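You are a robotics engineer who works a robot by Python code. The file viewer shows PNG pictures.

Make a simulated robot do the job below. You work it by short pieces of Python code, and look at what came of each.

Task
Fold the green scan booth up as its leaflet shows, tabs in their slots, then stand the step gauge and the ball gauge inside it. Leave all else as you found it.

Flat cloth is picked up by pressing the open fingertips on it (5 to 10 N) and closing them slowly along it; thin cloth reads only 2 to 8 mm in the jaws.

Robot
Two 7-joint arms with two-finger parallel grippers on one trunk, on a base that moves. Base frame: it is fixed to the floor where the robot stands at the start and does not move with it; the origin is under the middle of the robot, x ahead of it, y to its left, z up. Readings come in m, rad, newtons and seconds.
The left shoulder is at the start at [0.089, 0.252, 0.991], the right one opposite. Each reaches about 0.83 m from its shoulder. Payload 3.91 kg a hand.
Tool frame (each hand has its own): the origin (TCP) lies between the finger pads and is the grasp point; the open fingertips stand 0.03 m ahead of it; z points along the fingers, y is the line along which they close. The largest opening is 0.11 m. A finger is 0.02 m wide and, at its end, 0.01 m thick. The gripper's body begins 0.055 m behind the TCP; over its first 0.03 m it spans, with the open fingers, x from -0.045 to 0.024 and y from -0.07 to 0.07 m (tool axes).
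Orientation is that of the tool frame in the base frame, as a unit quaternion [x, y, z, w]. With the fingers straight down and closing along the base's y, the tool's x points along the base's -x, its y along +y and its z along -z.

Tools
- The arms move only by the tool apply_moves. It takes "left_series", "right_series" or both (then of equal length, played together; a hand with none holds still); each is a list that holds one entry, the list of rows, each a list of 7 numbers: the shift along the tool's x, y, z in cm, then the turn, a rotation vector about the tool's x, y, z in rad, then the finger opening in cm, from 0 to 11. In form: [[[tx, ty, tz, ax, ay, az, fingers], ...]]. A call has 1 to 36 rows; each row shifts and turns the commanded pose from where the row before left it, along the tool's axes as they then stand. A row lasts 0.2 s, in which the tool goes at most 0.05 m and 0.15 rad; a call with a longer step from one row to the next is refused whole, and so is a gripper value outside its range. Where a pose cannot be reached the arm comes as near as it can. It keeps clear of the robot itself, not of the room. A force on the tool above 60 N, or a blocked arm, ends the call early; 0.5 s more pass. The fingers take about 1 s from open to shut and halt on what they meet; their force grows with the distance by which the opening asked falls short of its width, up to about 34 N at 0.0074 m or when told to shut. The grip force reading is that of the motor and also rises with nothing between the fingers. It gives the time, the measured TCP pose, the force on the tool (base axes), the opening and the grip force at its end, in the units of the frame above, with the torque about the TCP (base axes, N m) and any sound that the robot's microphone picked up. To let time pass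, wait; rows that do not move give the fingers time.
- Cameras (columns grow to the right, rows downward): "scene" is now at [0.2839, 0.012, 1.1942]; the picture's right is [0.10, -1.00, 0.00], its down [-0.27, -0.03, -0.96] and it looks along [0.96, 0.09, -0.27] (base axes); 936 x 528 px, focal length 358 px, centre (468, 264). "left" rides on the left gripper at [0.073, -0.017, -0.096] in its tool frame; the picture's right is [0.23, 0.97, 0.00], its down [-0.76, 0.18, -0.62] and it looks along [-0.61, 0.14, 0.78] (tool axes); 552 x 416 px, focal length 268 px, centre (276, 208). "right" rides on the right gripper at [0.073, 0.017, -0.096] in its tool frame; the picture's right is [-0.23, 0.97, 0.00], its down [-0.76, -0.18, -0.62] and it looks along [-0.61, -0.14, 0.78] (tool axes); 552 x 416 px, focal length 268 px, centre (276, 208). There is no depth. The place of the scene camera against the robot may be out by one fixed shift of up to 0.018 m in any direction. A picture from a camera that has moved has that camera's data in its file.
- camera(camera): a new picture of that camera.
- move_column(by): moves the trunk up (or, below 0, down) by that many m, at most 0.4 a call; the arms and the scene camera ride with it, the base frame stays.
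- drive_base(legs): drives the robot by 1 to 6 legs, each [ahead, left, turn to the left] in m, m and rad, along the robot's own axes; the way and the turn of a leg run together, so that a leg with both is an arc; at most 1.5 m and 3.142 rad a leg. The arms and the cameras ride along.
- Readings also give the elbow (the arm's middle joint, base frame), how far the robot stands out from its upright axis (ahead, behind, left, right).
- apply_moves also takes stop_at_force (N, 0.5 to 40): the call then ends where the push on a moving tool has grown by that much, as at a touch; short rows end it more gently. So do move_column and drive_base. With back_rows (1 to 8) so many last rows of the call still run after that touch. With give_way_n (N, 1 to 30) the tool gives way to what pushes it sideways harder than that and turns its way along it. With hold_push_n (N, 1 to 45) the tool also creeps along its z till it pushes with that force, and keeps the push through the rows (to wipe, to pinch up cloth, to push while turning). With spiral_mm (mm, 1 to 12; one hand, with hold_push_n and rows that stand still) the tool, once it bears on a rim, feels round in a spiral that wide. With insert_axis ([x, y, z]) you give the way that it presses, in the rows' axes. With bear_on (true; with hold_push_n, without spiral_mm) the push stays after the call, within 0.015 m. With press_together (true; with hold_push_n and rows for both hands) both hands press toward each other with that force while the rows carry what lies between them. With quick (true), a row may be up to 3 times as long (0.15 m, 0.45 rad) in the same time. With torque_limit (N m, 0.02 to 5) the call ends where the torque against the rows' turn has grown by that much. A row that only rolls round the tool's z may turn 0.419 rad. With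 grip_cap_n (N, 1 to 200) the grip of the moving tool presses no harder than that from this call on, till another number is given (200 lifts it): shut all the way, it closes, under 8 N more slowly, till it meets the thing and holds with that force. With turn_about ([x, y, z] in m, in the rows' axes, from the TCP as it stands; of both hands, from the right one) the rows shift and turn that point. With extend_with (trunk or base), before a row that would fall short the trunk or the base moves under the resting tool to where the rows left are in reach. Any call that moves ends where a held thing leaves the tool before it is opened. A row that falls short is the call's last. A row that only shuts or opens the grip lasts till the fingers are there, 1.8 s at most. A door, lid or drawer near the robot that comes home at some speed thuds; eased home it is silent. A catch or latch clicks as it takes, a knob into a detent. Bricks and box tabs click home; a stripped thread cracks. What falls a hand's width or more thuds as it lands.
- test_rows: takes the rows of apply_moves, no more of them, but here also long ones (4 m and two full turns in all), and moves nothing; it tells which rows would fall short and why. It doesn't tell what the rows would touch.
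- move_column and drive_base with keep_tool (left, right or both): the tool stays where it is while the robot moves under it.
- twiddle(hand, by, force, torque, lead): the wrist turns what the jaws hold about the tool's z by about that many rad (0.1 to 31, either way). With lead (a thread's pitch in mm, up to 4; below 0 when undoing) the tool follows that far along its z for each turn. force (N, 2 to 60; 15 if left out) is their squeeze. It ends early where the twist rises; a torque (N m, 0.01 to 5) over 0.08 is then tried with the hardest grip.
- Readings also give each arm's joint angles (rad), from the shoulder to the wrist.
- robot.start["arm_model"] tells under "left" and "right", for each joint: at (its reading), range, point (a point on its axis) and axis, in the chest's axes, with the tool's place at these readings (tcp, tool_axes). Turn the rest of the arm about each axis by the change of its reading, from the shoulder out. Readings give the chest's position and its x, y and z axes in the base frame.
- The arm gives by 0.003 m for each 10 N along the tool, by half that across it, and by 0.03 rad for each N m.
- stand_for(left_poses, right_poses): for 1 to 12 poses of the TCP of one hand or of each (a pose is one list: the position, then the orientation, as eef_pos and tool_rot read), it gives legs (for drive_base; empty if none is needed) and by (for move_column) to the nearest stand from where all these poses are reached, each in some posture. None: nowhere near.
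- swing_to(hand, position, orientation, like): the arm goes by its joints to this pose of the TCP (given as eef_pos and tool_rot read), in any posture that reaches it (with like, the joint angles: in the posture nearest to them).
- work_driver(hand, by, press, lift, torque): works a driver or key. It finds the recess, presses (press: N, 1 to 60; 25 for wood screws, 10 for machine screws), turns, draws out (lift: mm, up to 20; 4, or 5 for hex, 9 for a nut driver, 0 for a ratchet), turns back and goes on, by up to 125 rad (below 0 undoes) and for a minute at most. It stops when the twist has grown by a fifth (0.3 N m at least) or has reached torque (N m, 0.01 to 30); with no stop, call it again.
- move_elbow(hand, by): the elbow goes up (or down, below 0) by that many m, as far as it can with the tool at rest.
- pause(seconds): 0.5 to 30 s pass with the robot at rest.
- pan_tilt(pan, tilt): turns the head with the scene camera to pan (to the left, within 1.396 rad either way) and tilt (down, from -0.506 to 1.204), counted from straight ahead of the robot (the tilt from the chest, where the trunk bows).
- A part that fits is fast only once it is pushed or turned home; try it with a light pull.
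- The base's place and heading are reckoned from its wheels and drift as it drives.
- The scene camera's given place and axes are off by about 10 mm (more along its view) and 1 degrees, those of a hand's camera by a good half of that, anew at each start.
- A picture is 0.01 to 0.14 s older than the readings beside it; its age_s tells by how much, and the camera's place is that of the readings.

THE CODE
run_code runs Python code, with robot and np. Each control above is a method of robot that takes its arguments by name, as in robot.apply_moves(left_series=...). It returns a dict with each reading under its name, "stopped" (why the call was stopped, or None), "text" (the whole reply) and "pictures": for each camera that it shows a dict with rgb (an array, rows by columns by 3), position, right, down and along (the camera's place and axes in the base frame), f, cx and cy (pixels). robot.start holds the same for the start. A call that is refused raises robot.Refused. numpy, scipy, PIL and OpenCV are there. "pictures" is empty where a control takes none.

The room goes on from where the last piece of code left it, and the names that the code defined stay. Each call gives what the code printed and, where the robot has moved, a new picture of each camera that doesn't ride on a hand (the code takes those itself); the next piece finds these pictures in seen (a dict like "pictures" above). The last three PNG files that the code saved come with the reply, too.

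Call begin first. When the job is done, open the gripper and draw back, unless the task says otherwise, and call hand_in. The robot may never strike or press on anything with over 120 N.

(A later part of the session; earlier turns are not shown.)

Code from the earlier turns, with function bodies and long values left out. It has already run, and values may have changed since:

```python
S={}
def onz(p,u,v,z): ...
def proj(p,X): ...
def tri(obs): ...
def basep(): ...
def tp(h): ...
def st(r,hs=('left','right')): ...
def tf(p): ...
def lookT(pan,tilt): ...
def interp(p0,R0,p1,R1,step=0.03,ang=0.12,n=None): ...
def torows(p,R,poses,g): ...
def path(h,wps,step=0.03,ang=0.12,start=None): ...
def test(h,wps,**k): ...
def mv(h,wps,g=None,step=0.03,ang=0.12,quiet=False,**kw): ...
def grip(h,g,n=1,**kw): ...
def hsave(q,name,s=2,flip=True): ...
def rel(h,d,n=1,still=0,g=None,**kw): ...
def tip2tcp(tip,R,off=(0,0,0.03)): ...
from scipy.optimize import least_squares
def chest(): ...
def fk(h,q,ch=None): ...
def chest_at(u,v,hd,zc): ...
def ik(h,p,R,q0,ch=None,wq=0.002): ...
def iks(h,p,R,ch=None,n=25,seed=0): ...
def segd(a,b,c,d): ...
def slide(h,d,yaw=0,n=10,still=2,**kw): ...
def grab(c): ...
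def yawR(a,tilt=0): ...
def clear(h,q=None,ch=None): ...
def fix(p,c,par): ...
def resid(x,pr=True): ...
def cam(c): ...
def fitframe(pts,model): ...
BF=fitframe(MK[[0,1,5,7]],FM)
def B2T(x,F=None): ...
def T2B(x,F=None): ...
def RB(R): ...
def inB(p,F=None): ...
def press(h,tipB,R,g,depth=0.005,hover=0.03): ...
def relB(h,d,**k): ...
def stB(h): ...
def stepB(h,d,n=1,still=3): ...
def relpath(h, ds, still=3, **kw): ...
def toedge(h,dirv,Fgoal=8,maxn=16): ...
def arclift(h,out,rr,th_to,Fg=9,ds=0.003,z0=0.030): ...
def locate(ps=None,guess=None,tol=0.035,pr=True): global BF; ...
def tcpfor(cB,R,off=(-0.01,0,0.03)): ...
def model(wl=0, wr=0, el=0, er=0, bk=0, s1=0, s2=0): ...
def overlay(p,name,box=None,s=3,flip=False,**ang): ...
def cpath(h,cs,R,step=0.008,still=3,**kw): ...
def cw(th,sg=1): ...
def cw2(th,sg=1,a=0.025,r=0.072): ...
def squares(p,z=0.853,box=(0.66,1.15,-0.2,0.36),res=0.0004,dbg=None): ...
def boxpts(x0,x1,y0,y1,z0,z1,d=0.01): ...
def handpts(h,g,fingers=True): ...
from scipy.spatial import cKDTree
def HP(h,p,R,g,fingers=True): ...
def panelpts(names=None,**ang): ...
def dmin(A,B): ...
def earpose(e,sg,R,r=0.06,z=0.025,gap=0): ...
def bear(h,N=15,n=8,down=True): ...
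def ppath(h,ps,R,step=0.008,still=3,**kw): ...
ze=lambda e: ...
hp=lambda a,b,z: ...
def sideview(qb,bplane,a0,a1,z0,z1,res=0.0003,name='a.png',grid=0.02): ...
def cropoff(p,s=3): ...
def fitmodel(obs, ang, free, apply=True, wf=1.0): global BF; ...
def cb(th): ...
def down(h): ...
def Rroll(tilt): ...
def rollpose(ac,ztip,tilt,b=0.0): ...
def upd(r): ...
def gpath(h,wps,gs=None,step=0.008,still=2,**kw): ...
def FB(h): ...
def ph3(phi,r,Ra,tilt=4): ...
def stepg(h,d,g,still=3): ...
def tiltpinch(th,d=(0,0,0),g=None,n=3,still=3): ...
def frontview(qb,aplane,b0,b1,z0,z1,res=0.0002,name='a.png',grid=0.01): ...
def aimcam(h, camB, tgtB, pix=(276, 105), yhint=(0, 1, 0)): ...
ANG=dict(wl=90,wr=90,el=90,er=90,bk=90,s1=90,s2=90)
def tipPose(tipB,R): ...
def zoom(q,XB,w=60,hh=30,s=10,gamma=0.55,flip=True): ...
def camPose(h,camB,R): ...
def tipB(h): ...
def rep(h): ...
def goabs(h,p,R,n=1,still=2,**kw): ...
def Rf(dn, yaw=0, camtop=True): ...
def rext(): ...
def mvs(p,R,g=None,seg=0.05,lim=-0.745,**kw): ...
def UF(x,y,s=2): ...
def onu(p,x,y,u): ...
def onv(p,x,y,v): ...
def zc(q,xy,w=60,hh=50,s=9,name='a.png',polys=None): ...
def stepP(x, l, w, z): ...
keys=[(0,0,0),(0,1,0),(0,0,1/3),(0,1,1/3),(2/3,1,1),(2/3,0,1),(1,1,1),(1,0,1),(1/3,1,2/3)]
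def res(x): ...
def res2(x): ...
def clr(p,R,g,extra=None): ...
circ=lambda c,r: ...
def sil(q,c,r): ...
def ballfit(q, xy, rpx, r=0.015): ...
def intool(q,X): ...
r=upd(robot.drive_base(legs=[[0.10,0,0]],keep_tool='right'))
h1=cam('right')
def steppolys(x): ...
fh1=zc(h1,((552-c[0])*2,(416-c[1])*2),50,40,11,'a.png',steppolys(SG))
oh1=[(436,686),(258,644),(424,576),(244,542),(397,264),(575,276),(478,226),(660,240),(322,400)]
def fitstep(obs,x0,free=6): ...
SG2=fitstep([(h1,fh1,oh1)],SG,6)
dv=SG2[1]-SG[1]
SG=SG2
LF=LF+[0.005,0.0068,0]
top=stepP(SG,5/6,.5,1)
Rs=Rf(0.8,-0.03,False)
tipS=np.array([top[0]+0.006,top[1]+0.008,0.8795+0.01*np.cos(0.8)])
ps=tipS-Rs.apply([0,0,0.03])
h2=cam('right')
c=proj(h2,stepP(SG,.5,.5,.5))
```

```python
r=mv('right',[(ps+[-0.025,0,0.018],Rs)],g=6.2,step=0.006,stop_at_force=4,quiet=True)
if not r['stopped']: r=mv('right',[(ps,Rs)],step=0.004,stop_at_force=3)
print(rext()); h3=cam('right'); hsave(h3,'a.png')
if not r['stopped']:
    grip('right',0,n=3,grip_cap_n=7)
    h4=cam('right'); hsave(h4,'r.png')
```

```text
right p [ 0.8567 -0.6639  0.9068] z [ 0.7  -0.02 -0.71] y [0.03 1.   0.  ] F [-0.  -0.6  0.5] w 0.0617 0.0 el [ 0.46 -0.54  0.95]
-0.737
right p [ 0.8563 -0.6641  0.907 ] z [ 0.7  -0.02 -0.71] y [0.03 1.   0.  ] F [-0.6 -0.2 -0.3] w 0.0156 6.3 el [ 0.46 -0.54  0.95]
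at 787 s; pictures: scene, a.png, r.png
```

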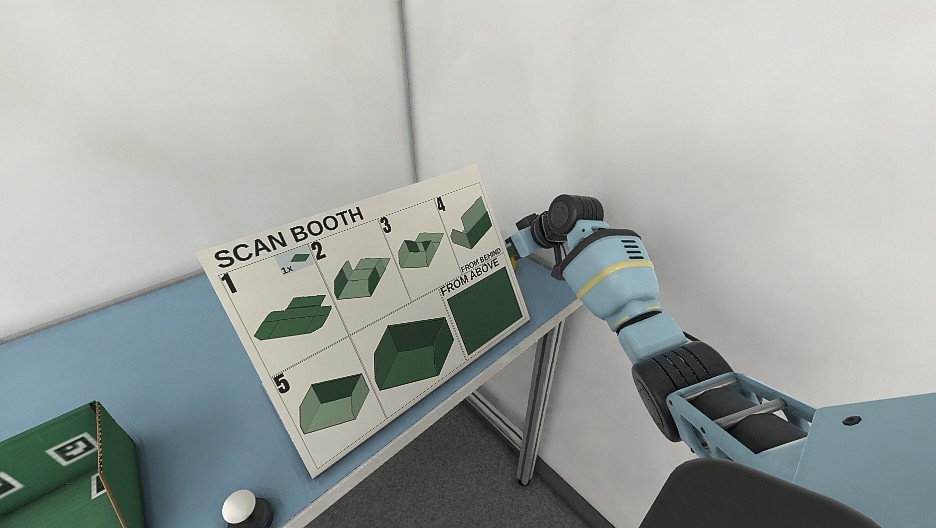

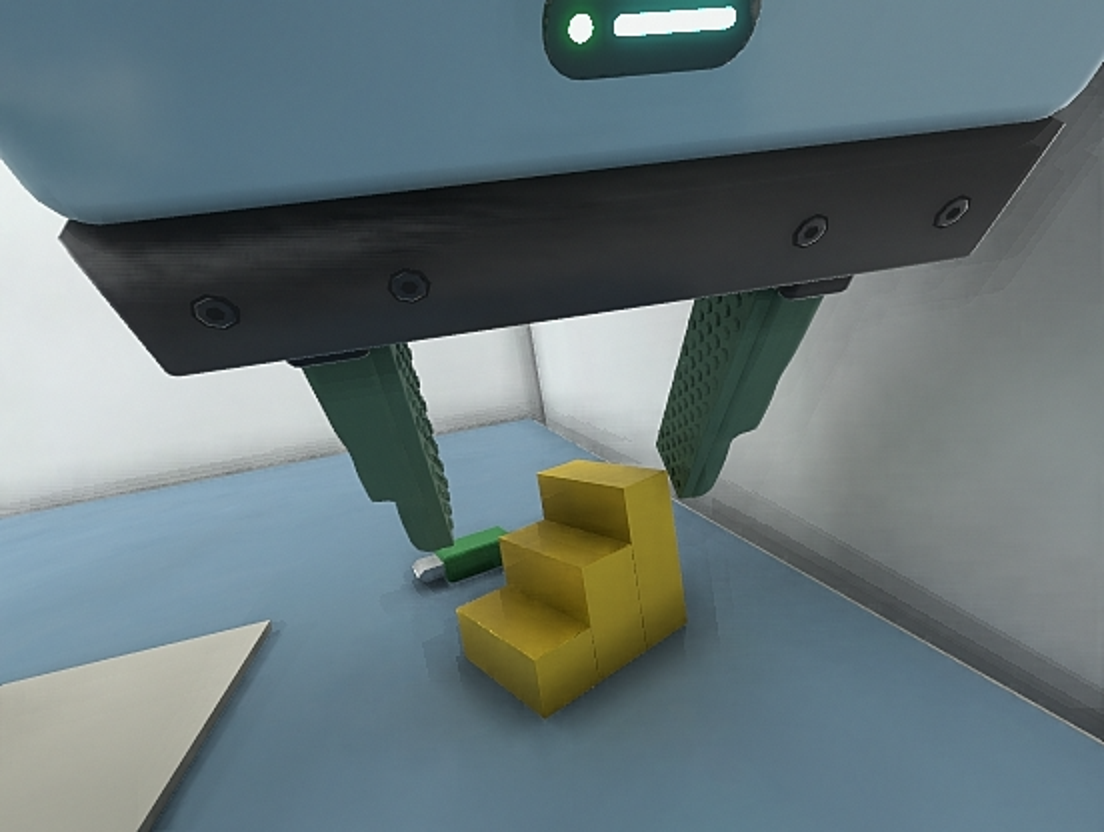

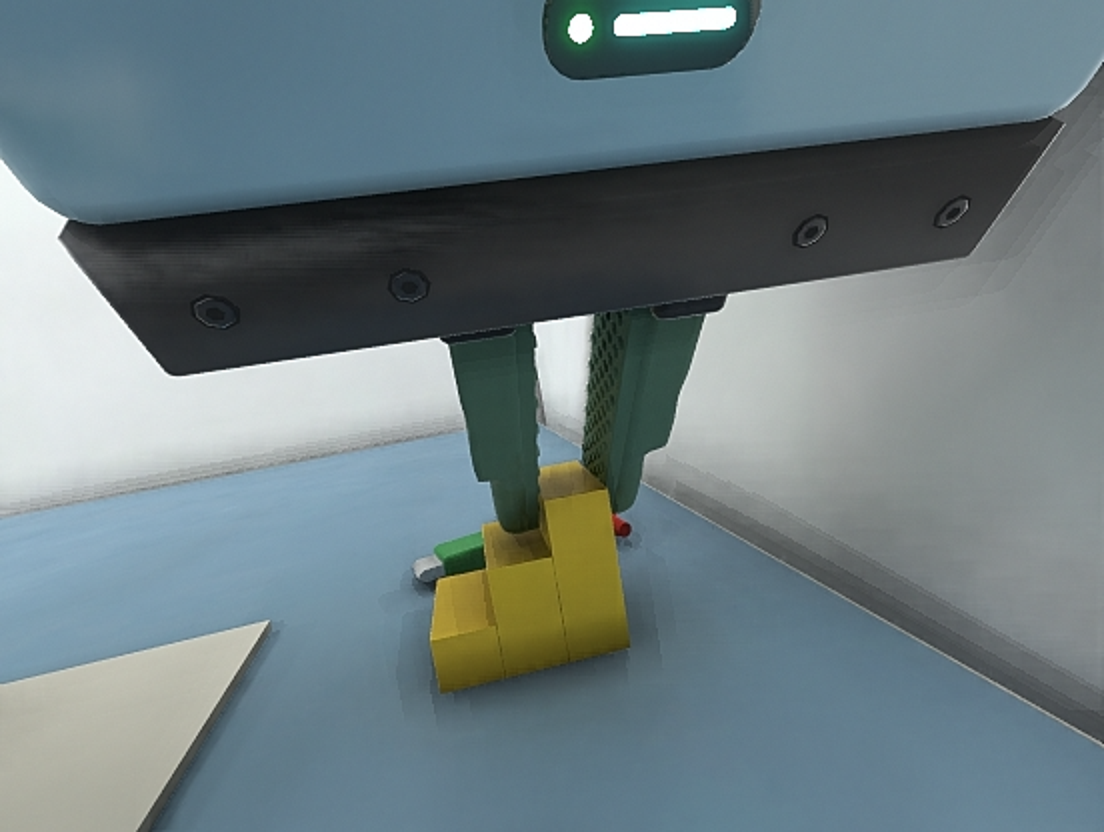

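```python
grip('right',0,n=3,grip_cap_n=200)
p,R=tp('right'); ZS=p[2]; print(ZS)
mv('right',[p+[0,0,0.008]],step=0.004)
mvs(np.array([0.73,-0.652,ZS+0.009]),Rs,lim=-0.742,step=0.012)
r=upd(robot.pause(seconds=3)); print(S['right_mean force'],S['right_grip_width'])
h5=cam('right'); hsave(h5,'r.png')
```

```text
right p [ 0.8563 -0.6641  0.907 ] z [ 0.7  -0.02 -0.71] y [0.03 1.   0.  ] F [0.1 0.7 0.4] w 0.0146 34.0 el [ 0.46 -0.54  0.95]
0.9069999999999999
right p [ 0.8543 -0.6636  0.9148] z [ 0.7  -0.02 -0.71] y [0.03 1.   0.  ] F [-0.2  0.2 -0.4] w 0.0146 33.7 el [ 0.46 -0.53  0.95]
right p [ 0.7301 -0.6513  0.9185] z [ 0.69 -0.02 -0.72] y [ 0.03  1.   -0.  ] F [-0.5 -0.   0.2] w 0.0146 33.9 el [ 0.35 -0.54  0.9 ]
ext -0.721 q [0.559, 0.677, 0.552, 1.749, 0.812, -1.415, -0.255]
[0.06, -0.02, -0.32] 0.0146
at 795 s; pictures: scene, r.png
```

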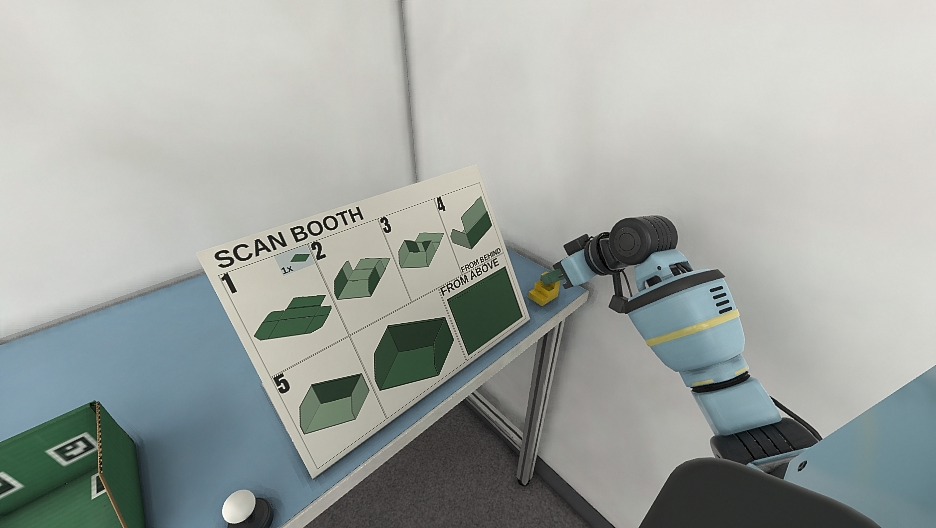

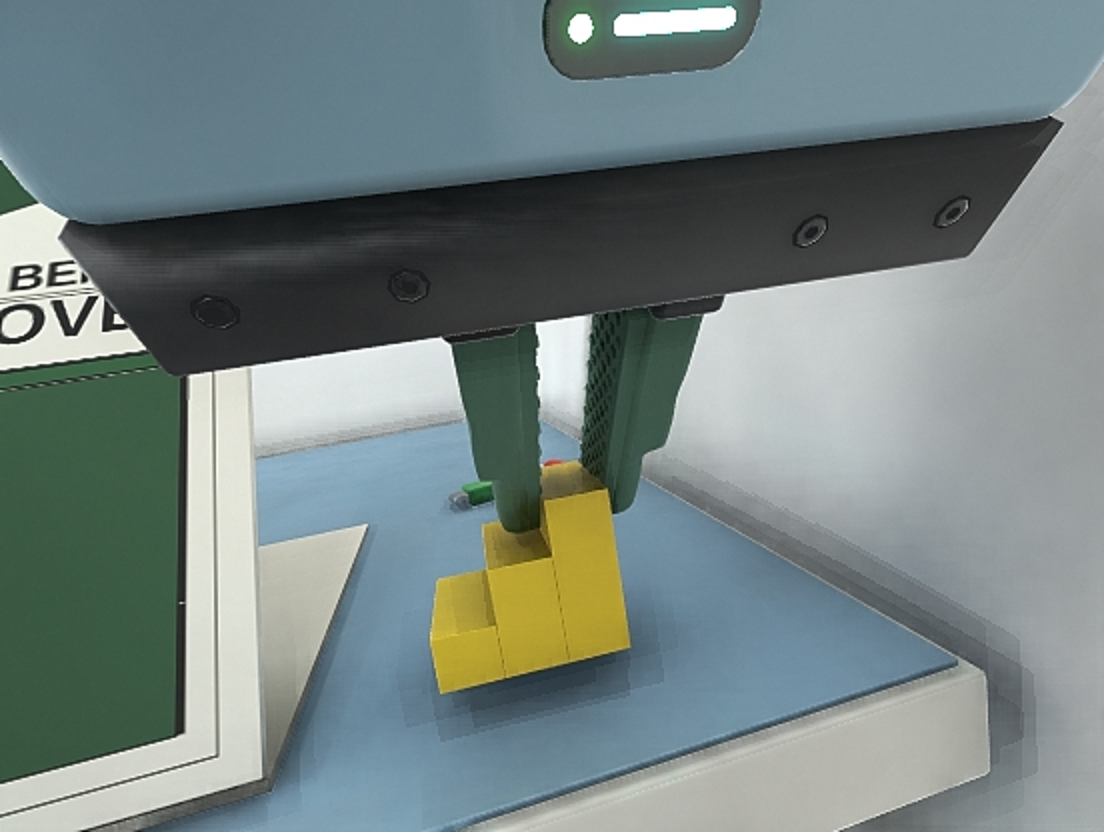

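```python
mvs(np.array([0.645,-0.64,0.935]),Rs,lim=-0.742,step=0.015)
r=upd(robot.drive_base(legs=[[-0.04,0,0],[0.006,0.47,0]])); print(r['stopped'],basep()); st(r,'right')
h6=cam('right'); hsave(h6,'r.png')
qG=lookT(-0.45,0.85); locate([qG],guess=(0.835,0.115,0.0))
```

```text
right p [ 0.644  -0.64    0.9363] z [ 0.69 -0.02 -0.72] y [0.03 1.   0.  ] F [-1.  -0.9  0. ] w 0.0146 34.4 el [ 0.28 -0.53  0.89]
ext -0.707 q [0.328, 0.62, 0.796, 2.023, 0.909, -1.539, -0.23]
None [0.18079517 0.38720817 0.03      ]
right p [ 0.6035 -0.1729  0.9355] z [ 0.69 -0.02 -0.72] y [0.03 1.   0.  ] F [ 0.9  0.1 -0.5] w 0.0146 34.0 el [ 0.24 -0.07  0.89]
BF [ 0.833   0.1124 -0.0017] n 2 err 0.0002
at 803 s; pictures: scene, r.png
```

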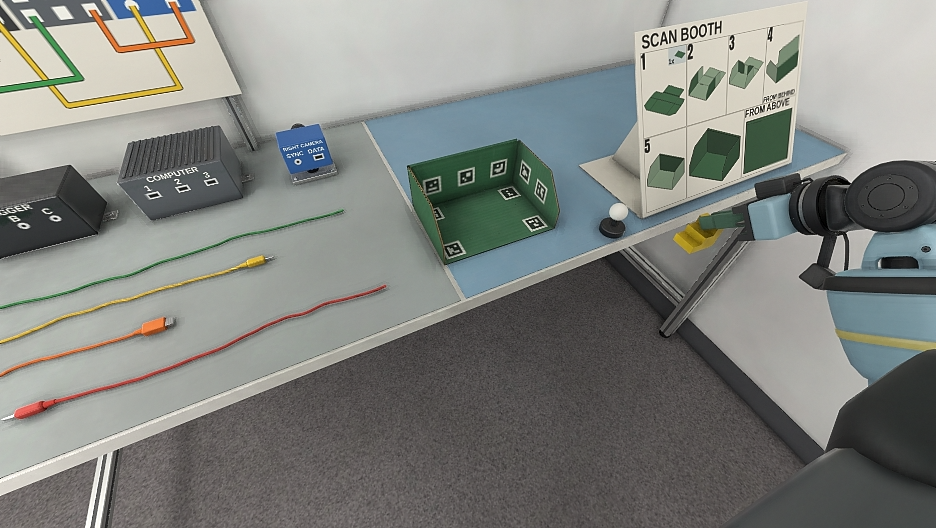

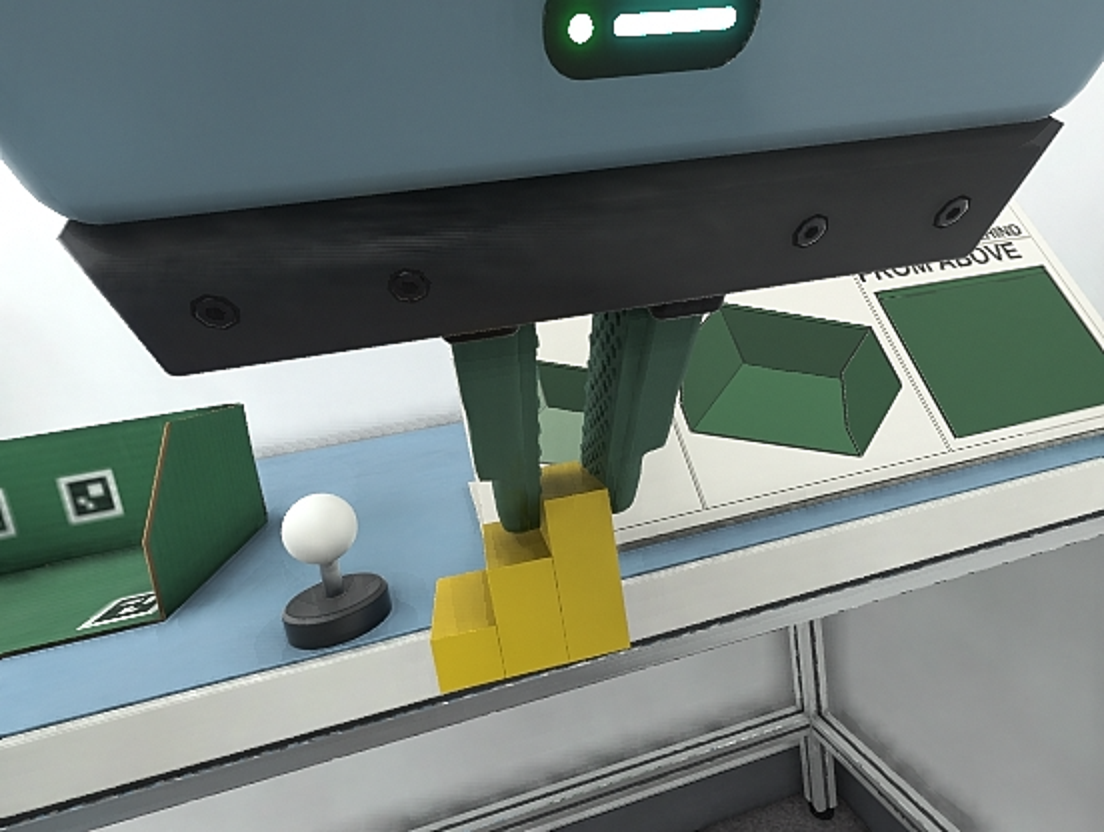

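```python
PP=panelpts(names=['wallL','wallR','back','strip','flap'],**ANG)
R0=Rf(0.8,0.0,False)
pS=B2T([-0.005,0.030,0]); pS[2]=ZS+0.003
wps=[(np.array([0.62,-0.10,0.94]),R0),(np.array([0.625,-0.02,0.94]),R0),(np.array([0.67,0.07,0.935]),R0),(np.array([0.72,pS[1],0.925]),R0)]
test('right',wps+[(pS,R0)]); print(dmin(PP,HP('right',pS,R0,4)))
r=mv('right',wps,step=0.015)
h7=cam('right'); hsave(h7,'r.png'); qG=cam('scene'); print(S['right_joint angles'])
overlay(h7,'a.png',s=2,flip=True,**ANG)
```

```text
every row is in reach
0.0139
right p [0.7205 0.1451 0.9249] z [ 0.7  -0.01 -0.72] y [ 0.    1.   -0.01] F [0.7 0.3 0.3] w 0.0146 34.8 el [0.38 0.05 0.86]
[0.764, 0.314, -0.183, 2.169, 0.175, -1.665, 0.342]
at 809 s; pictures: scene, r.png, a.png
```

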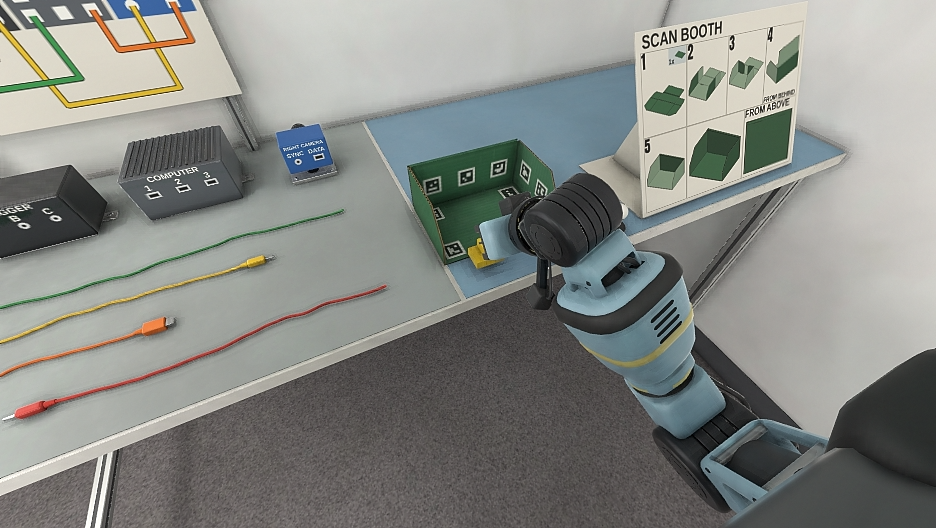

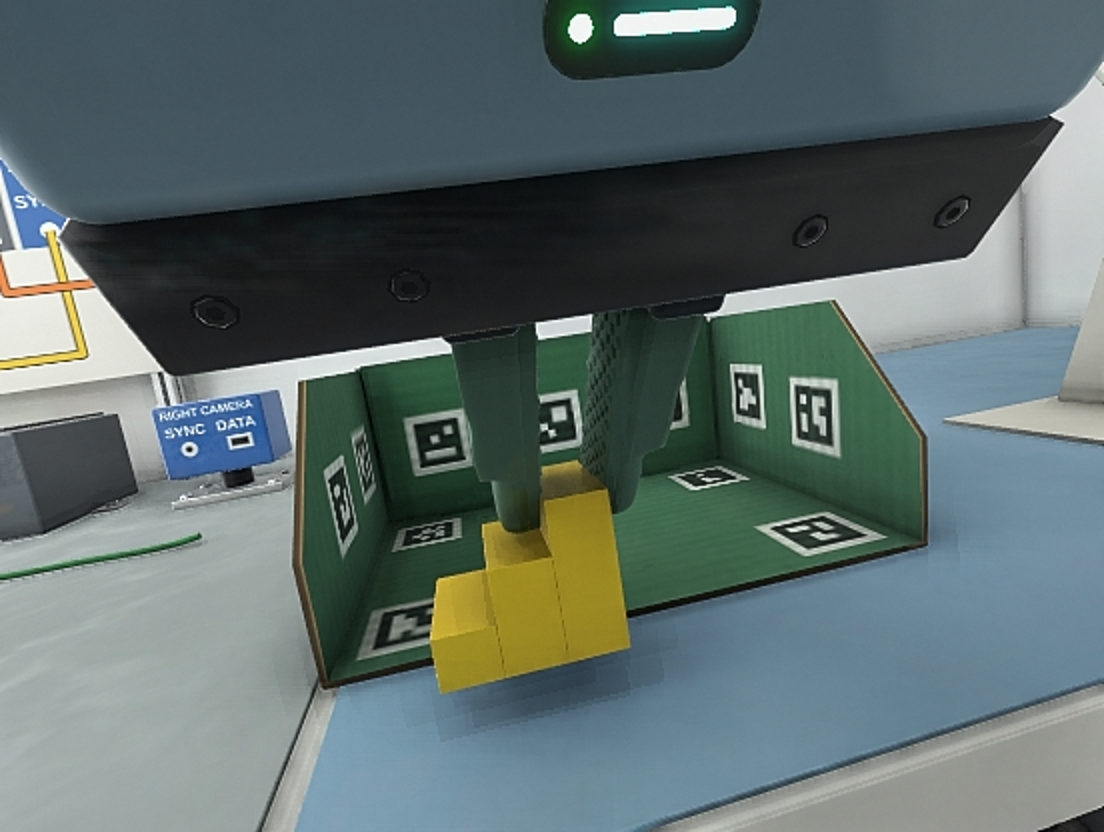

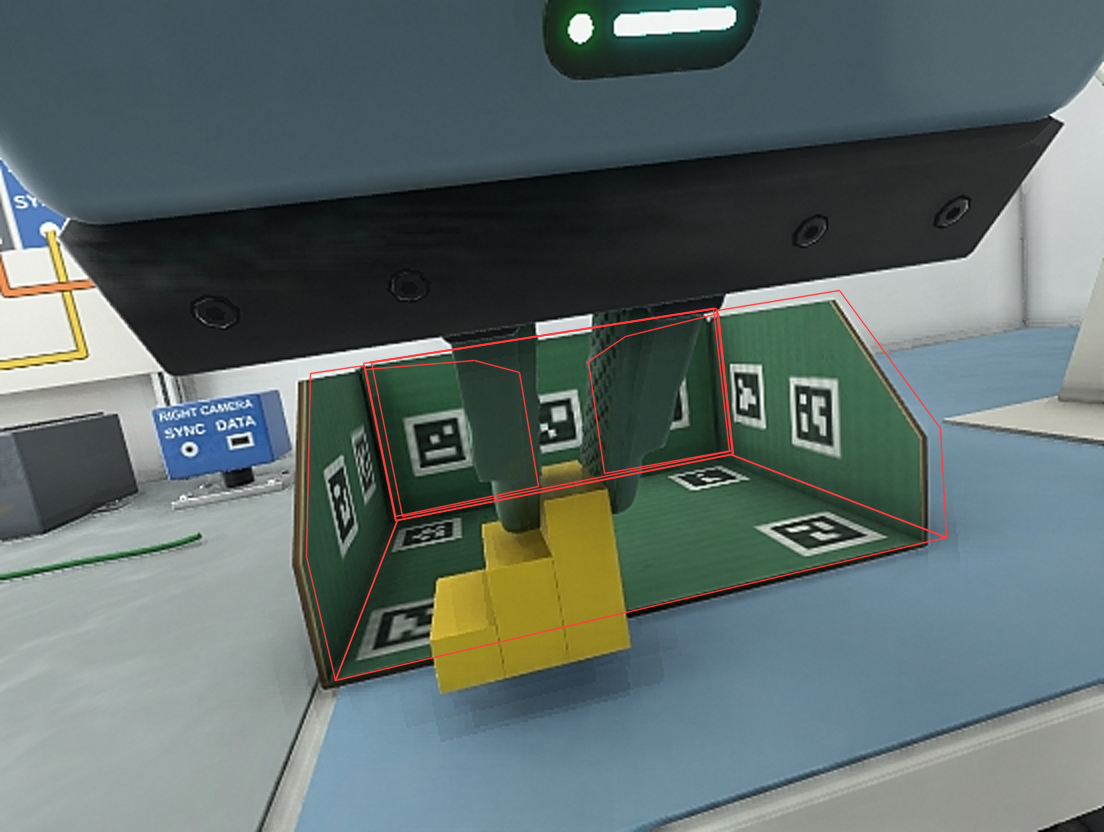

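```python
BF=BF+np.array([0.001,0.004,0])
pS=B2T([-0.005,0.029,0]); pS[2]=ZS+0.003
r=mv('right',[(pS+[-0.05,0,0.011],R0),(pS+[0,0,0.008],R0)],step=0.012)
if not r['stopped']:
    r=mv('right',[(pS+[0,0,-0.005],R0)],step=0.001,stop_at_force=2.5)
h8=cam('right'); hsave(h8,'r.png')
r=upd(robot.pause(seconds=0.6)); print(S['right_mean force'],pS)
```

```text
right p [0.8285 0.1443 0.9172] z [ 0.7   0.   -0.72] y [0. 1. 0.] F [-0.1  0.2 -0.5] w 0.0146 33.9 el [0.44 0.07 0.89]
STOPPED: stopped in row 12 (right hand): the force on the tool changed by as much as was asked; the commanded pose now lies on the row's line, as far along as the tool got
right p [0.8287 0.1446 0.911 ] z [ 0.7   0.01 -0.71] y [-0.01  1.    0.  ] F [0.2 0.3 0.9] w 0.0146 33.5 el [0.44 0.07 0.89]
[0.12, 0.05, 0.45] [0.82904939 0.14541864 0.91      ]
at 814 s; pictures: scene, r.png
```

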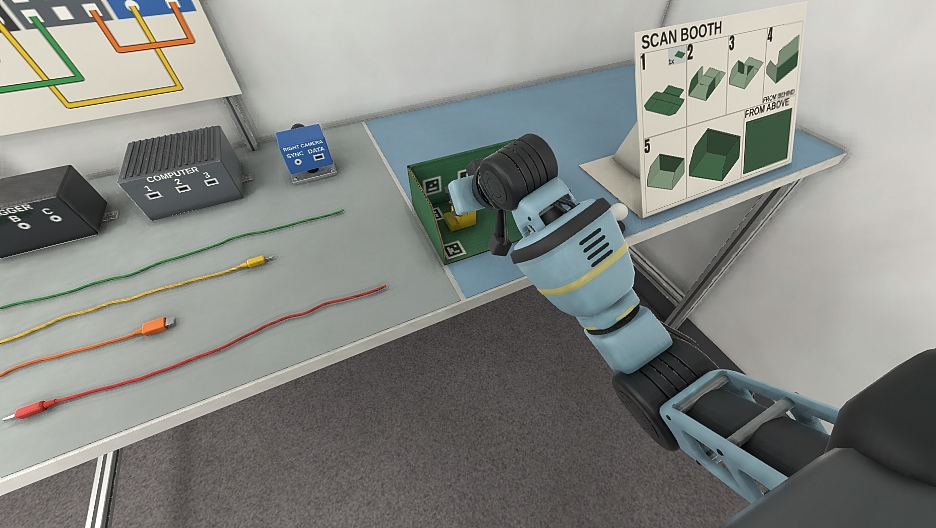

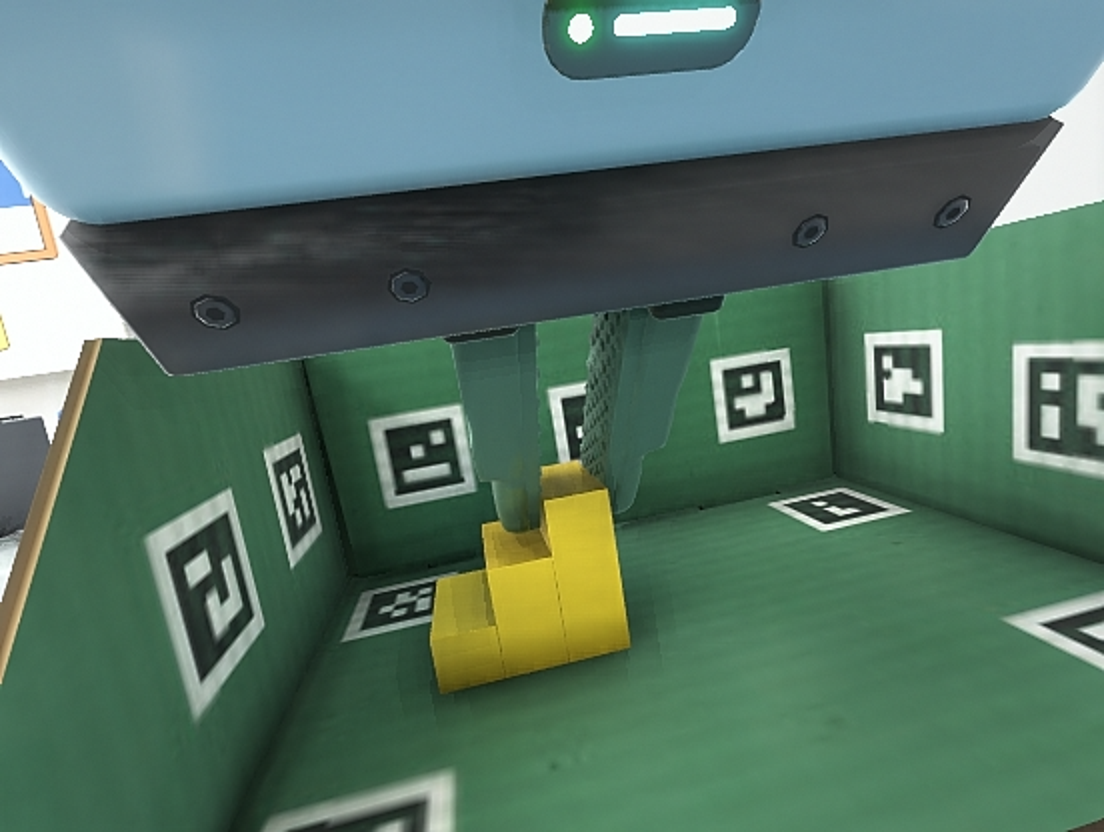

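```python
grip('right',4.0,n=2)
p,R=tp('right')
mv('right',[p+[-0.012,0,0.022],p+[-0.07,0,0.04],np.array([0.68,0.10,0.97])],step=0.012)
h9=cam('right'); hsave(h9,'a.png')
Rk=Rf(1.0,0,False)
wps=[(np.array([0.66,0.0,0.98]),Rf(0.9,0,False)),(np.array([0.675,-0.075,0.97]),Rk)]
test('right',wps)
q=np.array(S['right_joint angles'])
for w in wps+[(np.array([0.705,-0.08,0.885]),Rk),(np.array([0.715,-0.08,0.885]),Rf(1.25,0,False)),(np.array([0.715,0.07,0.895]),Rf(1.25,0,False)),(np.array([0.835,0.08,0.895]),Rf(1.25,0,False))]:
    q,e=ik('right',*w,q); print(np.round(q,2),round(e,4),clear('right',q))
```

```text
right p [0.8287 0.1446 0.911 ] z [ 0.7   0.01 -0.72] y [-0.01  1.    0.  ] F [-0.2  0.4 -0.5] w 0.0399 0.1 el [0.44 0.07 0.89]
right p [0.6811 0.1015 0.969 ] z [ 0.7   0.01 -0.72] y [-0.01  1.    0.  ] F [-0.1  0.1 -0.8] w 0.0399 0.1 el [0.37 0.02 0.87]
every row is in reach
[ 0.72  0.51  0.29  2.26  0.6  -1.91  0.15] 0.0 ({'up': 0.367, 'fore': 0.321, 'hand': 0.186, 'cam': 0.277}, 'el', [0.36, -0.03, 0.88], 'wr', [0.54, -0.0, 1.13])
[ 0.76  0.61  0.38  2.02  0.69 -1.89 -0.  ] 0.0 ({'up': 0.357, 'fore': 0.268, 'hand': 0.116, 'cam': 0.225}, 'el', [0.36, -0.06, 0.91], 'wr', [0.57, -0.08, 1.13])
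[ 0.67  0.54  0.32  1.86  0.59 -1.64 -0.09] 0.0 ({'up': 0.377, 'fore': 0.2, 'hand': 0.077, 'cam': 0.161}, 'el', [0.34, -0.04, 0.88], 'wr', [0.6, -0.08, 1.04])
[ 0.86  0.59  0.18  1.68  0.58 -1.86 -0.06] 0.0 ({'up': 0.335, 'fore': 0.169, 'hand': 0.076, 'cam': 0.156}, 'el', [0.39, -0.04, 0.91], 'wr', [0.66, -0.08, 1.07])
[ 0.91  0.42 -0.08  1.9   0.46 -1.99  0.24] 0.0 ({'up': 0.333, 'fore': 0.274, 'hand': 0.225, 'cam': 0.275}, 'el', [0.41, 0.01, 0.89], 'wr', [0.66, 0.07, 1.08])
[ 1.24  0.33 -0.2   1.36  0.38 -1.77  0.14] 0.0 ({'up': 0.303, 'fore': 0.241, 'hand': 0.235, 'cam': 0.254}, 'el', [0.5, 0.05, 0.95], 'wr', [0.78, 0.08, 1.08])
at 819 s; pictures: scene, a.png
```

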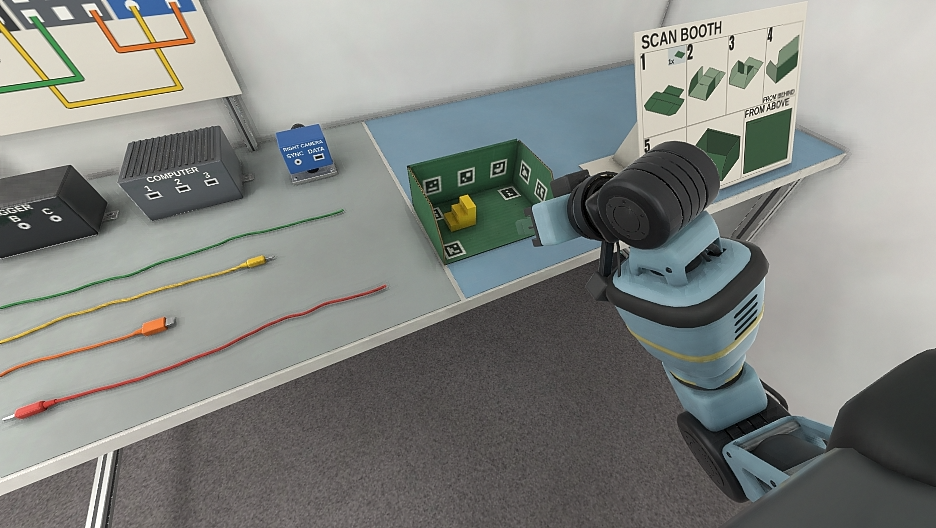

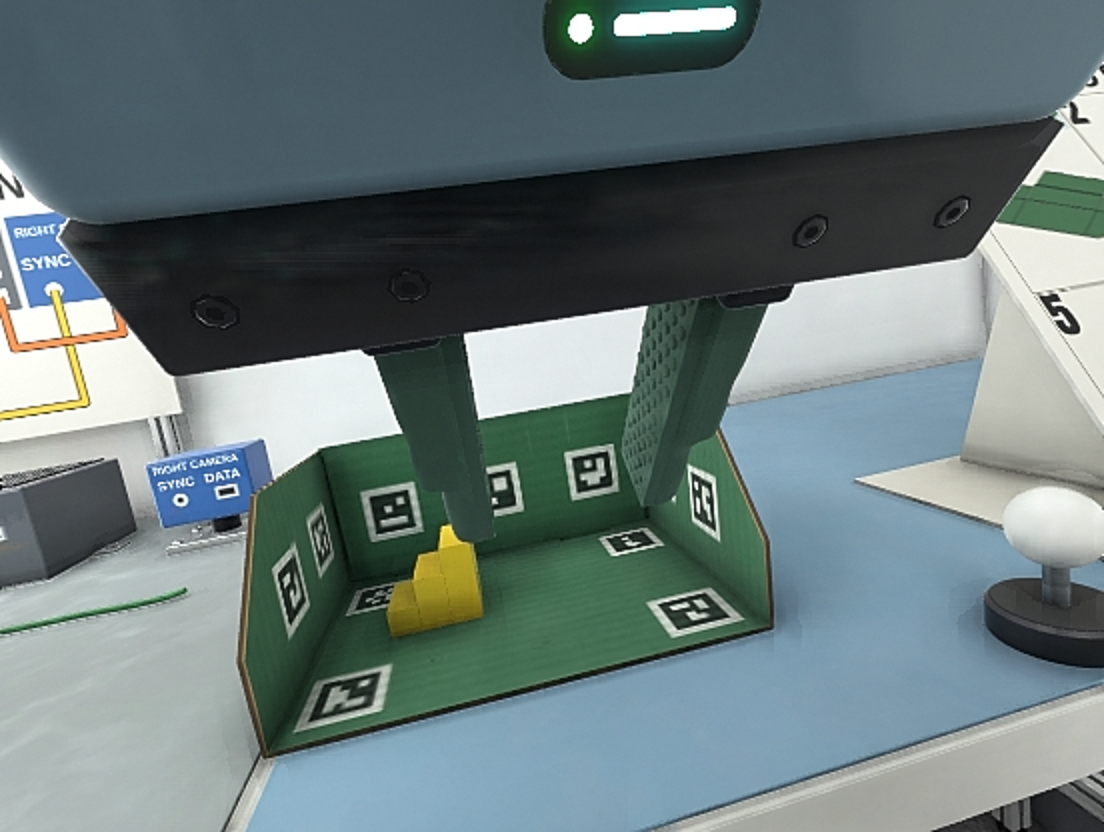

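```python
mv('right',[wps[0],(np.array([0.665,-0.075,0.965]),Rk)],g=6.8,step=0.02)
k1=cam('right'); hsave(k1,'r.png')
X=onz(h9,*UF(1054,527),0.892); print(X)
c=proj(k1,X); fk1=zc(k1,((552-c[0])*2,(416-c[1])*2+30),70,55,7,'a.png',[sil(k1,X,0.015),circ([*X[:2],0.85],0.021),circ([*X[:2],0.862],0.021)])
```

```text
right p [ 0.6629 -0.0759  0.9665] z [ 0.54  0.   -0.84] y [-0.  1. -0.] F [0.4 0.  0.6] w 0.068 0.1 el [ 0.32 -0.11  0.94]
[ 0.71493412 -0.07943197  0.892     ]
at 822 s; pictures: scene, r.png, a.png
```

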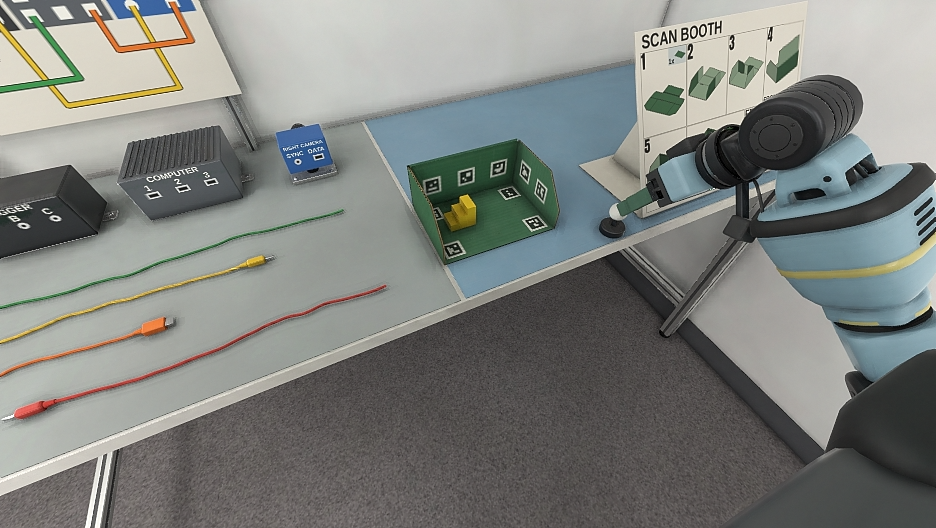

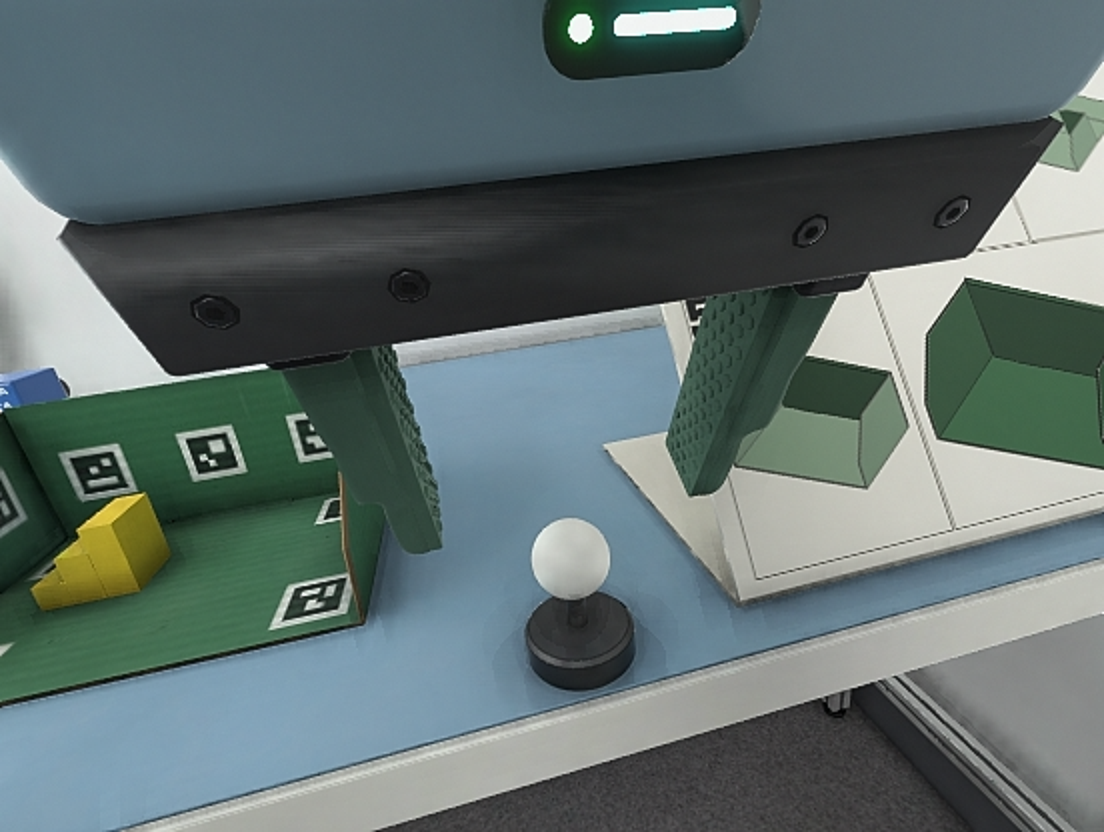

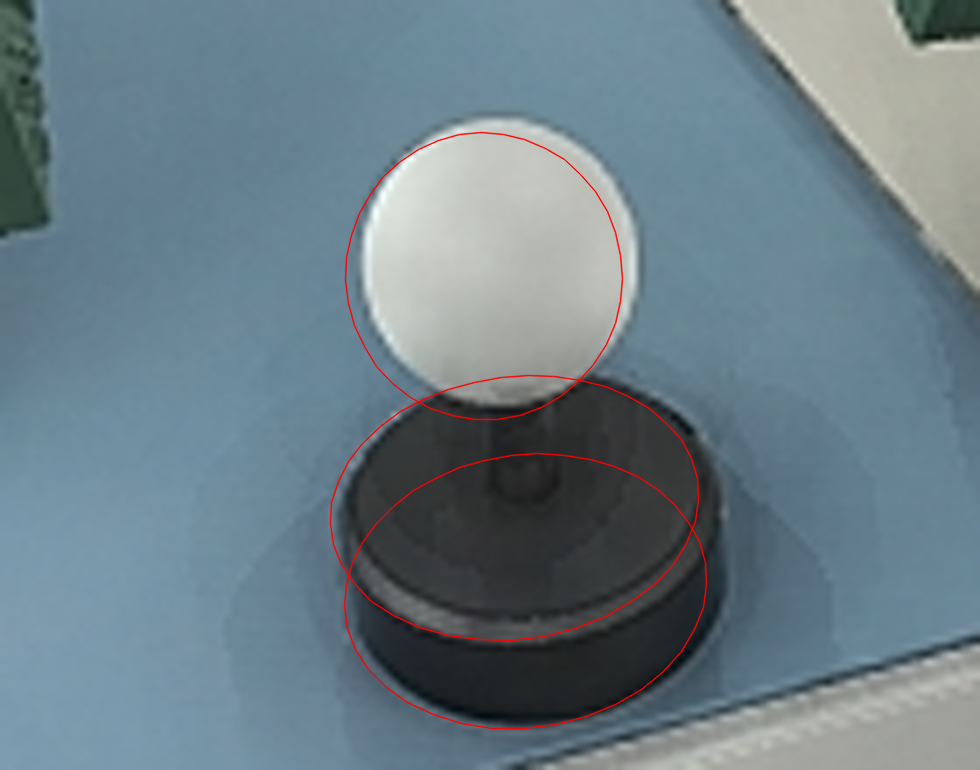

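```python
X1=onz(k1,*fk1(500,262),0.8925); print(X1, tri([(k1,*fk1(500,262)),(h9,*UF(1054,527))]), onz(k1,*fk1(530,715),0.85))
XB=np.array([X1[0],X1[1]])
dn=1.12; Rk=Rf(dn,0,False)
tipK=np.array([XB[0]+0.003,XB[1],0.852+0.01*np.cos(dn)]); pk=tipK-Rk.apply([0,0,0.03])
LF2=LF.copy(); print(clr(pk,Rk,6.8)); test('right',[(pk+[-0.015,0,0.04],Rk),(pk,Rk)])
mv('right',[(pk+[-0.015,0,0.045],Rk),(pk+[0,0,0.008],Rk)],step=0.01,stop_at_force=4)
r=mv('right',[(pk+[0,0,-0.005],Rk)],step=0.001,stop_at_force=2)
print('tip',tp('right')[0]+Rk.apply([0,0,0.03]),tipK)
rel('right',[0,0,0.0018],n=1,still=2)
k2=cam('right'); hsave(k2,'r.png')
c=proj(k2,np.r_[XB,0.87]); p,R=tp('right')
fk2=zc(k2,((552-c[0])*2,(416-c[1])*2),90,70,6,'a.png',[sil(k2,np.r_[XB,0.8925],0.015),circ([*XB,0.85],0.021),circ([*XB,0.862],0.021)]+[p+R.apply([[0.01,s*0.034,0],[0.01,s*0.034,0.03],[-0.01,s*0.034,0.03],[-0.01,s*0.034,0]]) for s in(1,-1)])
```

```text
[ 0.71552429 -0.08149437  0.8925    ] (array([ 0.71700156, -0.08176832,  0.89109989]), [array([-0.1, -0.4]), array([0.3, 0.4])]) [ 0.69596059 -0.0754894   0.85      ]
{'wall': 0.596, 'leaf': 0.017, 'table': 0.002}
every row is in reach
right p [ 0.7067 -0.0824  0.8906] z [ 0.44 -0.01 -0.9 ] y [ 0.01  1.   -0.  ] F [ 0.5  0.2 -0.1] w 0.068 0.0 el [ 0.34 -0.1   0.93]
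STOPPED: stopped in row 13 (right hand): the force on the tool changed by as much as was asked; the commanded pose now lies on the row's line, as far along as the tool got
right p [ 0.7074 -0.0799  0.8806] z [ 0.43 -0.   -0.9 ] y [0.01 1.   0.  ] F [-0.3 -0.1  0.3] w 0.068 0.0 el [ 0.34 -0.09  0.93]
tip [ 0.72049727 -0.079876    0.85359699] [ 0.71852429 -0.08149437  0.85635682]
right p [ 0.7069 -0.0798  0.8826] z [ 0.43 -0.   -0.9 ] y [0.01 1.   0.  ] F [-0.7  0.1 -0.1] w 0.068 0.1 el [ 0.34 -0.1   0.93]
at 830 s; pictures: scene, r.png, a.png
```

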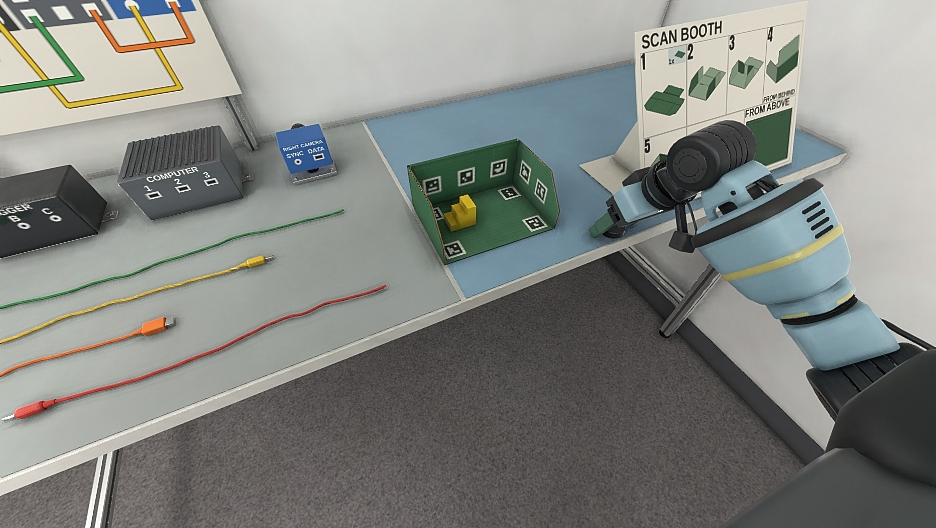

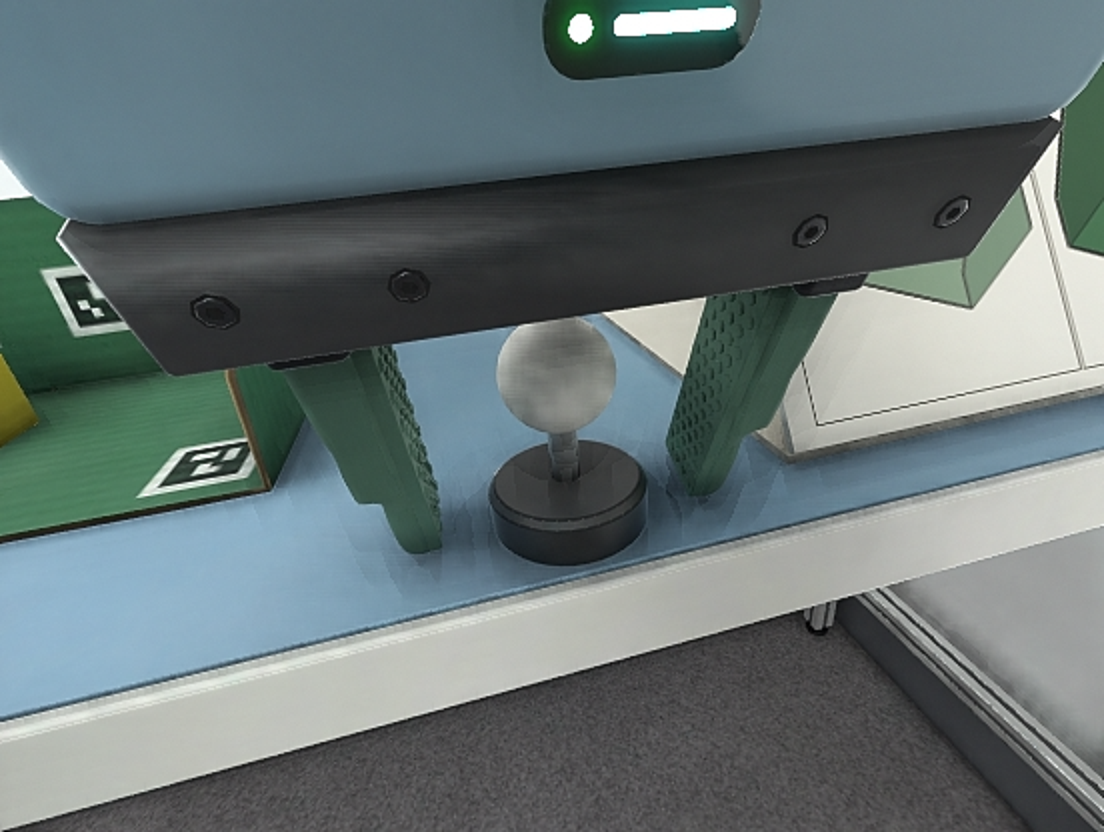

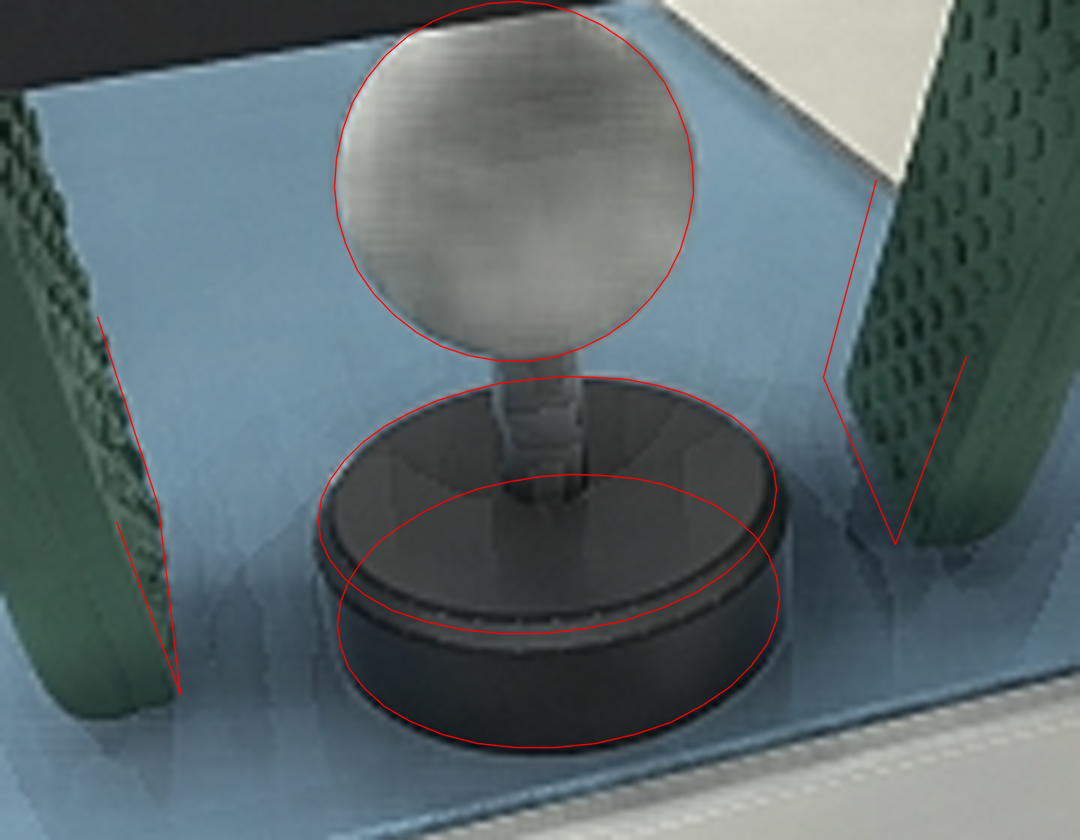

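```python
rel('right',[-0.0015,-0.001,0],n=1,still=1)
grip('right',0,n=3,grip_cap_n=7)
k3=cam('right'); hsave(k3,'a.png')
if S['right_grip_width']>0.038:
    grip('right',0,n=3,grip_cap_n=200)
    p,R=tp('right'); ZK=p[2]
    mv('right',[p+[0.005,0,0.007]],step=0.003)
    r=upd(robot.pause(seconds=1.5)); print(S['right_mean force'],S['right_grip_width'])
    k4=cam('right'); hsave(k4,'r.png')
```

```text
right p [ 0.703  -0.0816  0.8833] z [ 0.43 -0.   -0.9 ] y [0.01 1.   0.  ] F [1.3 0.5 0.1] w 0.068 0.1 el [ 0.34 -0.1   0.93]
right p [ 0.7038 -0.0815  0.8834] z [ 0.43 -0.   -0.9 ] y [-0.  1. -0.] F [-0.4  0.   0.2] w 0.0433 8.6 el [ 0.34 -0.1   0.93]
right p [ 0.7038 -0.0815  0.8834] z [ 0.43 -0.   -0.9 ] y [-0.  1. -0.] F [ 0.  -0.7 -1.3] w 0.0425 31.9 el [ 0.34 -0.1   0.93]
right p [ 0.7104 -0.0812  0.8899] z [ 0.43 -0.   -0.9 ] y [-0.  1. -0.] F [ 0.6  0.1 -1.2] w 0.0425 32.1 el [ 0.35 -0.1   0.94]
[-0.18, 0.0, -0.84] 0.0425
at 836 s; pictures: scene, a.png, r.png
```

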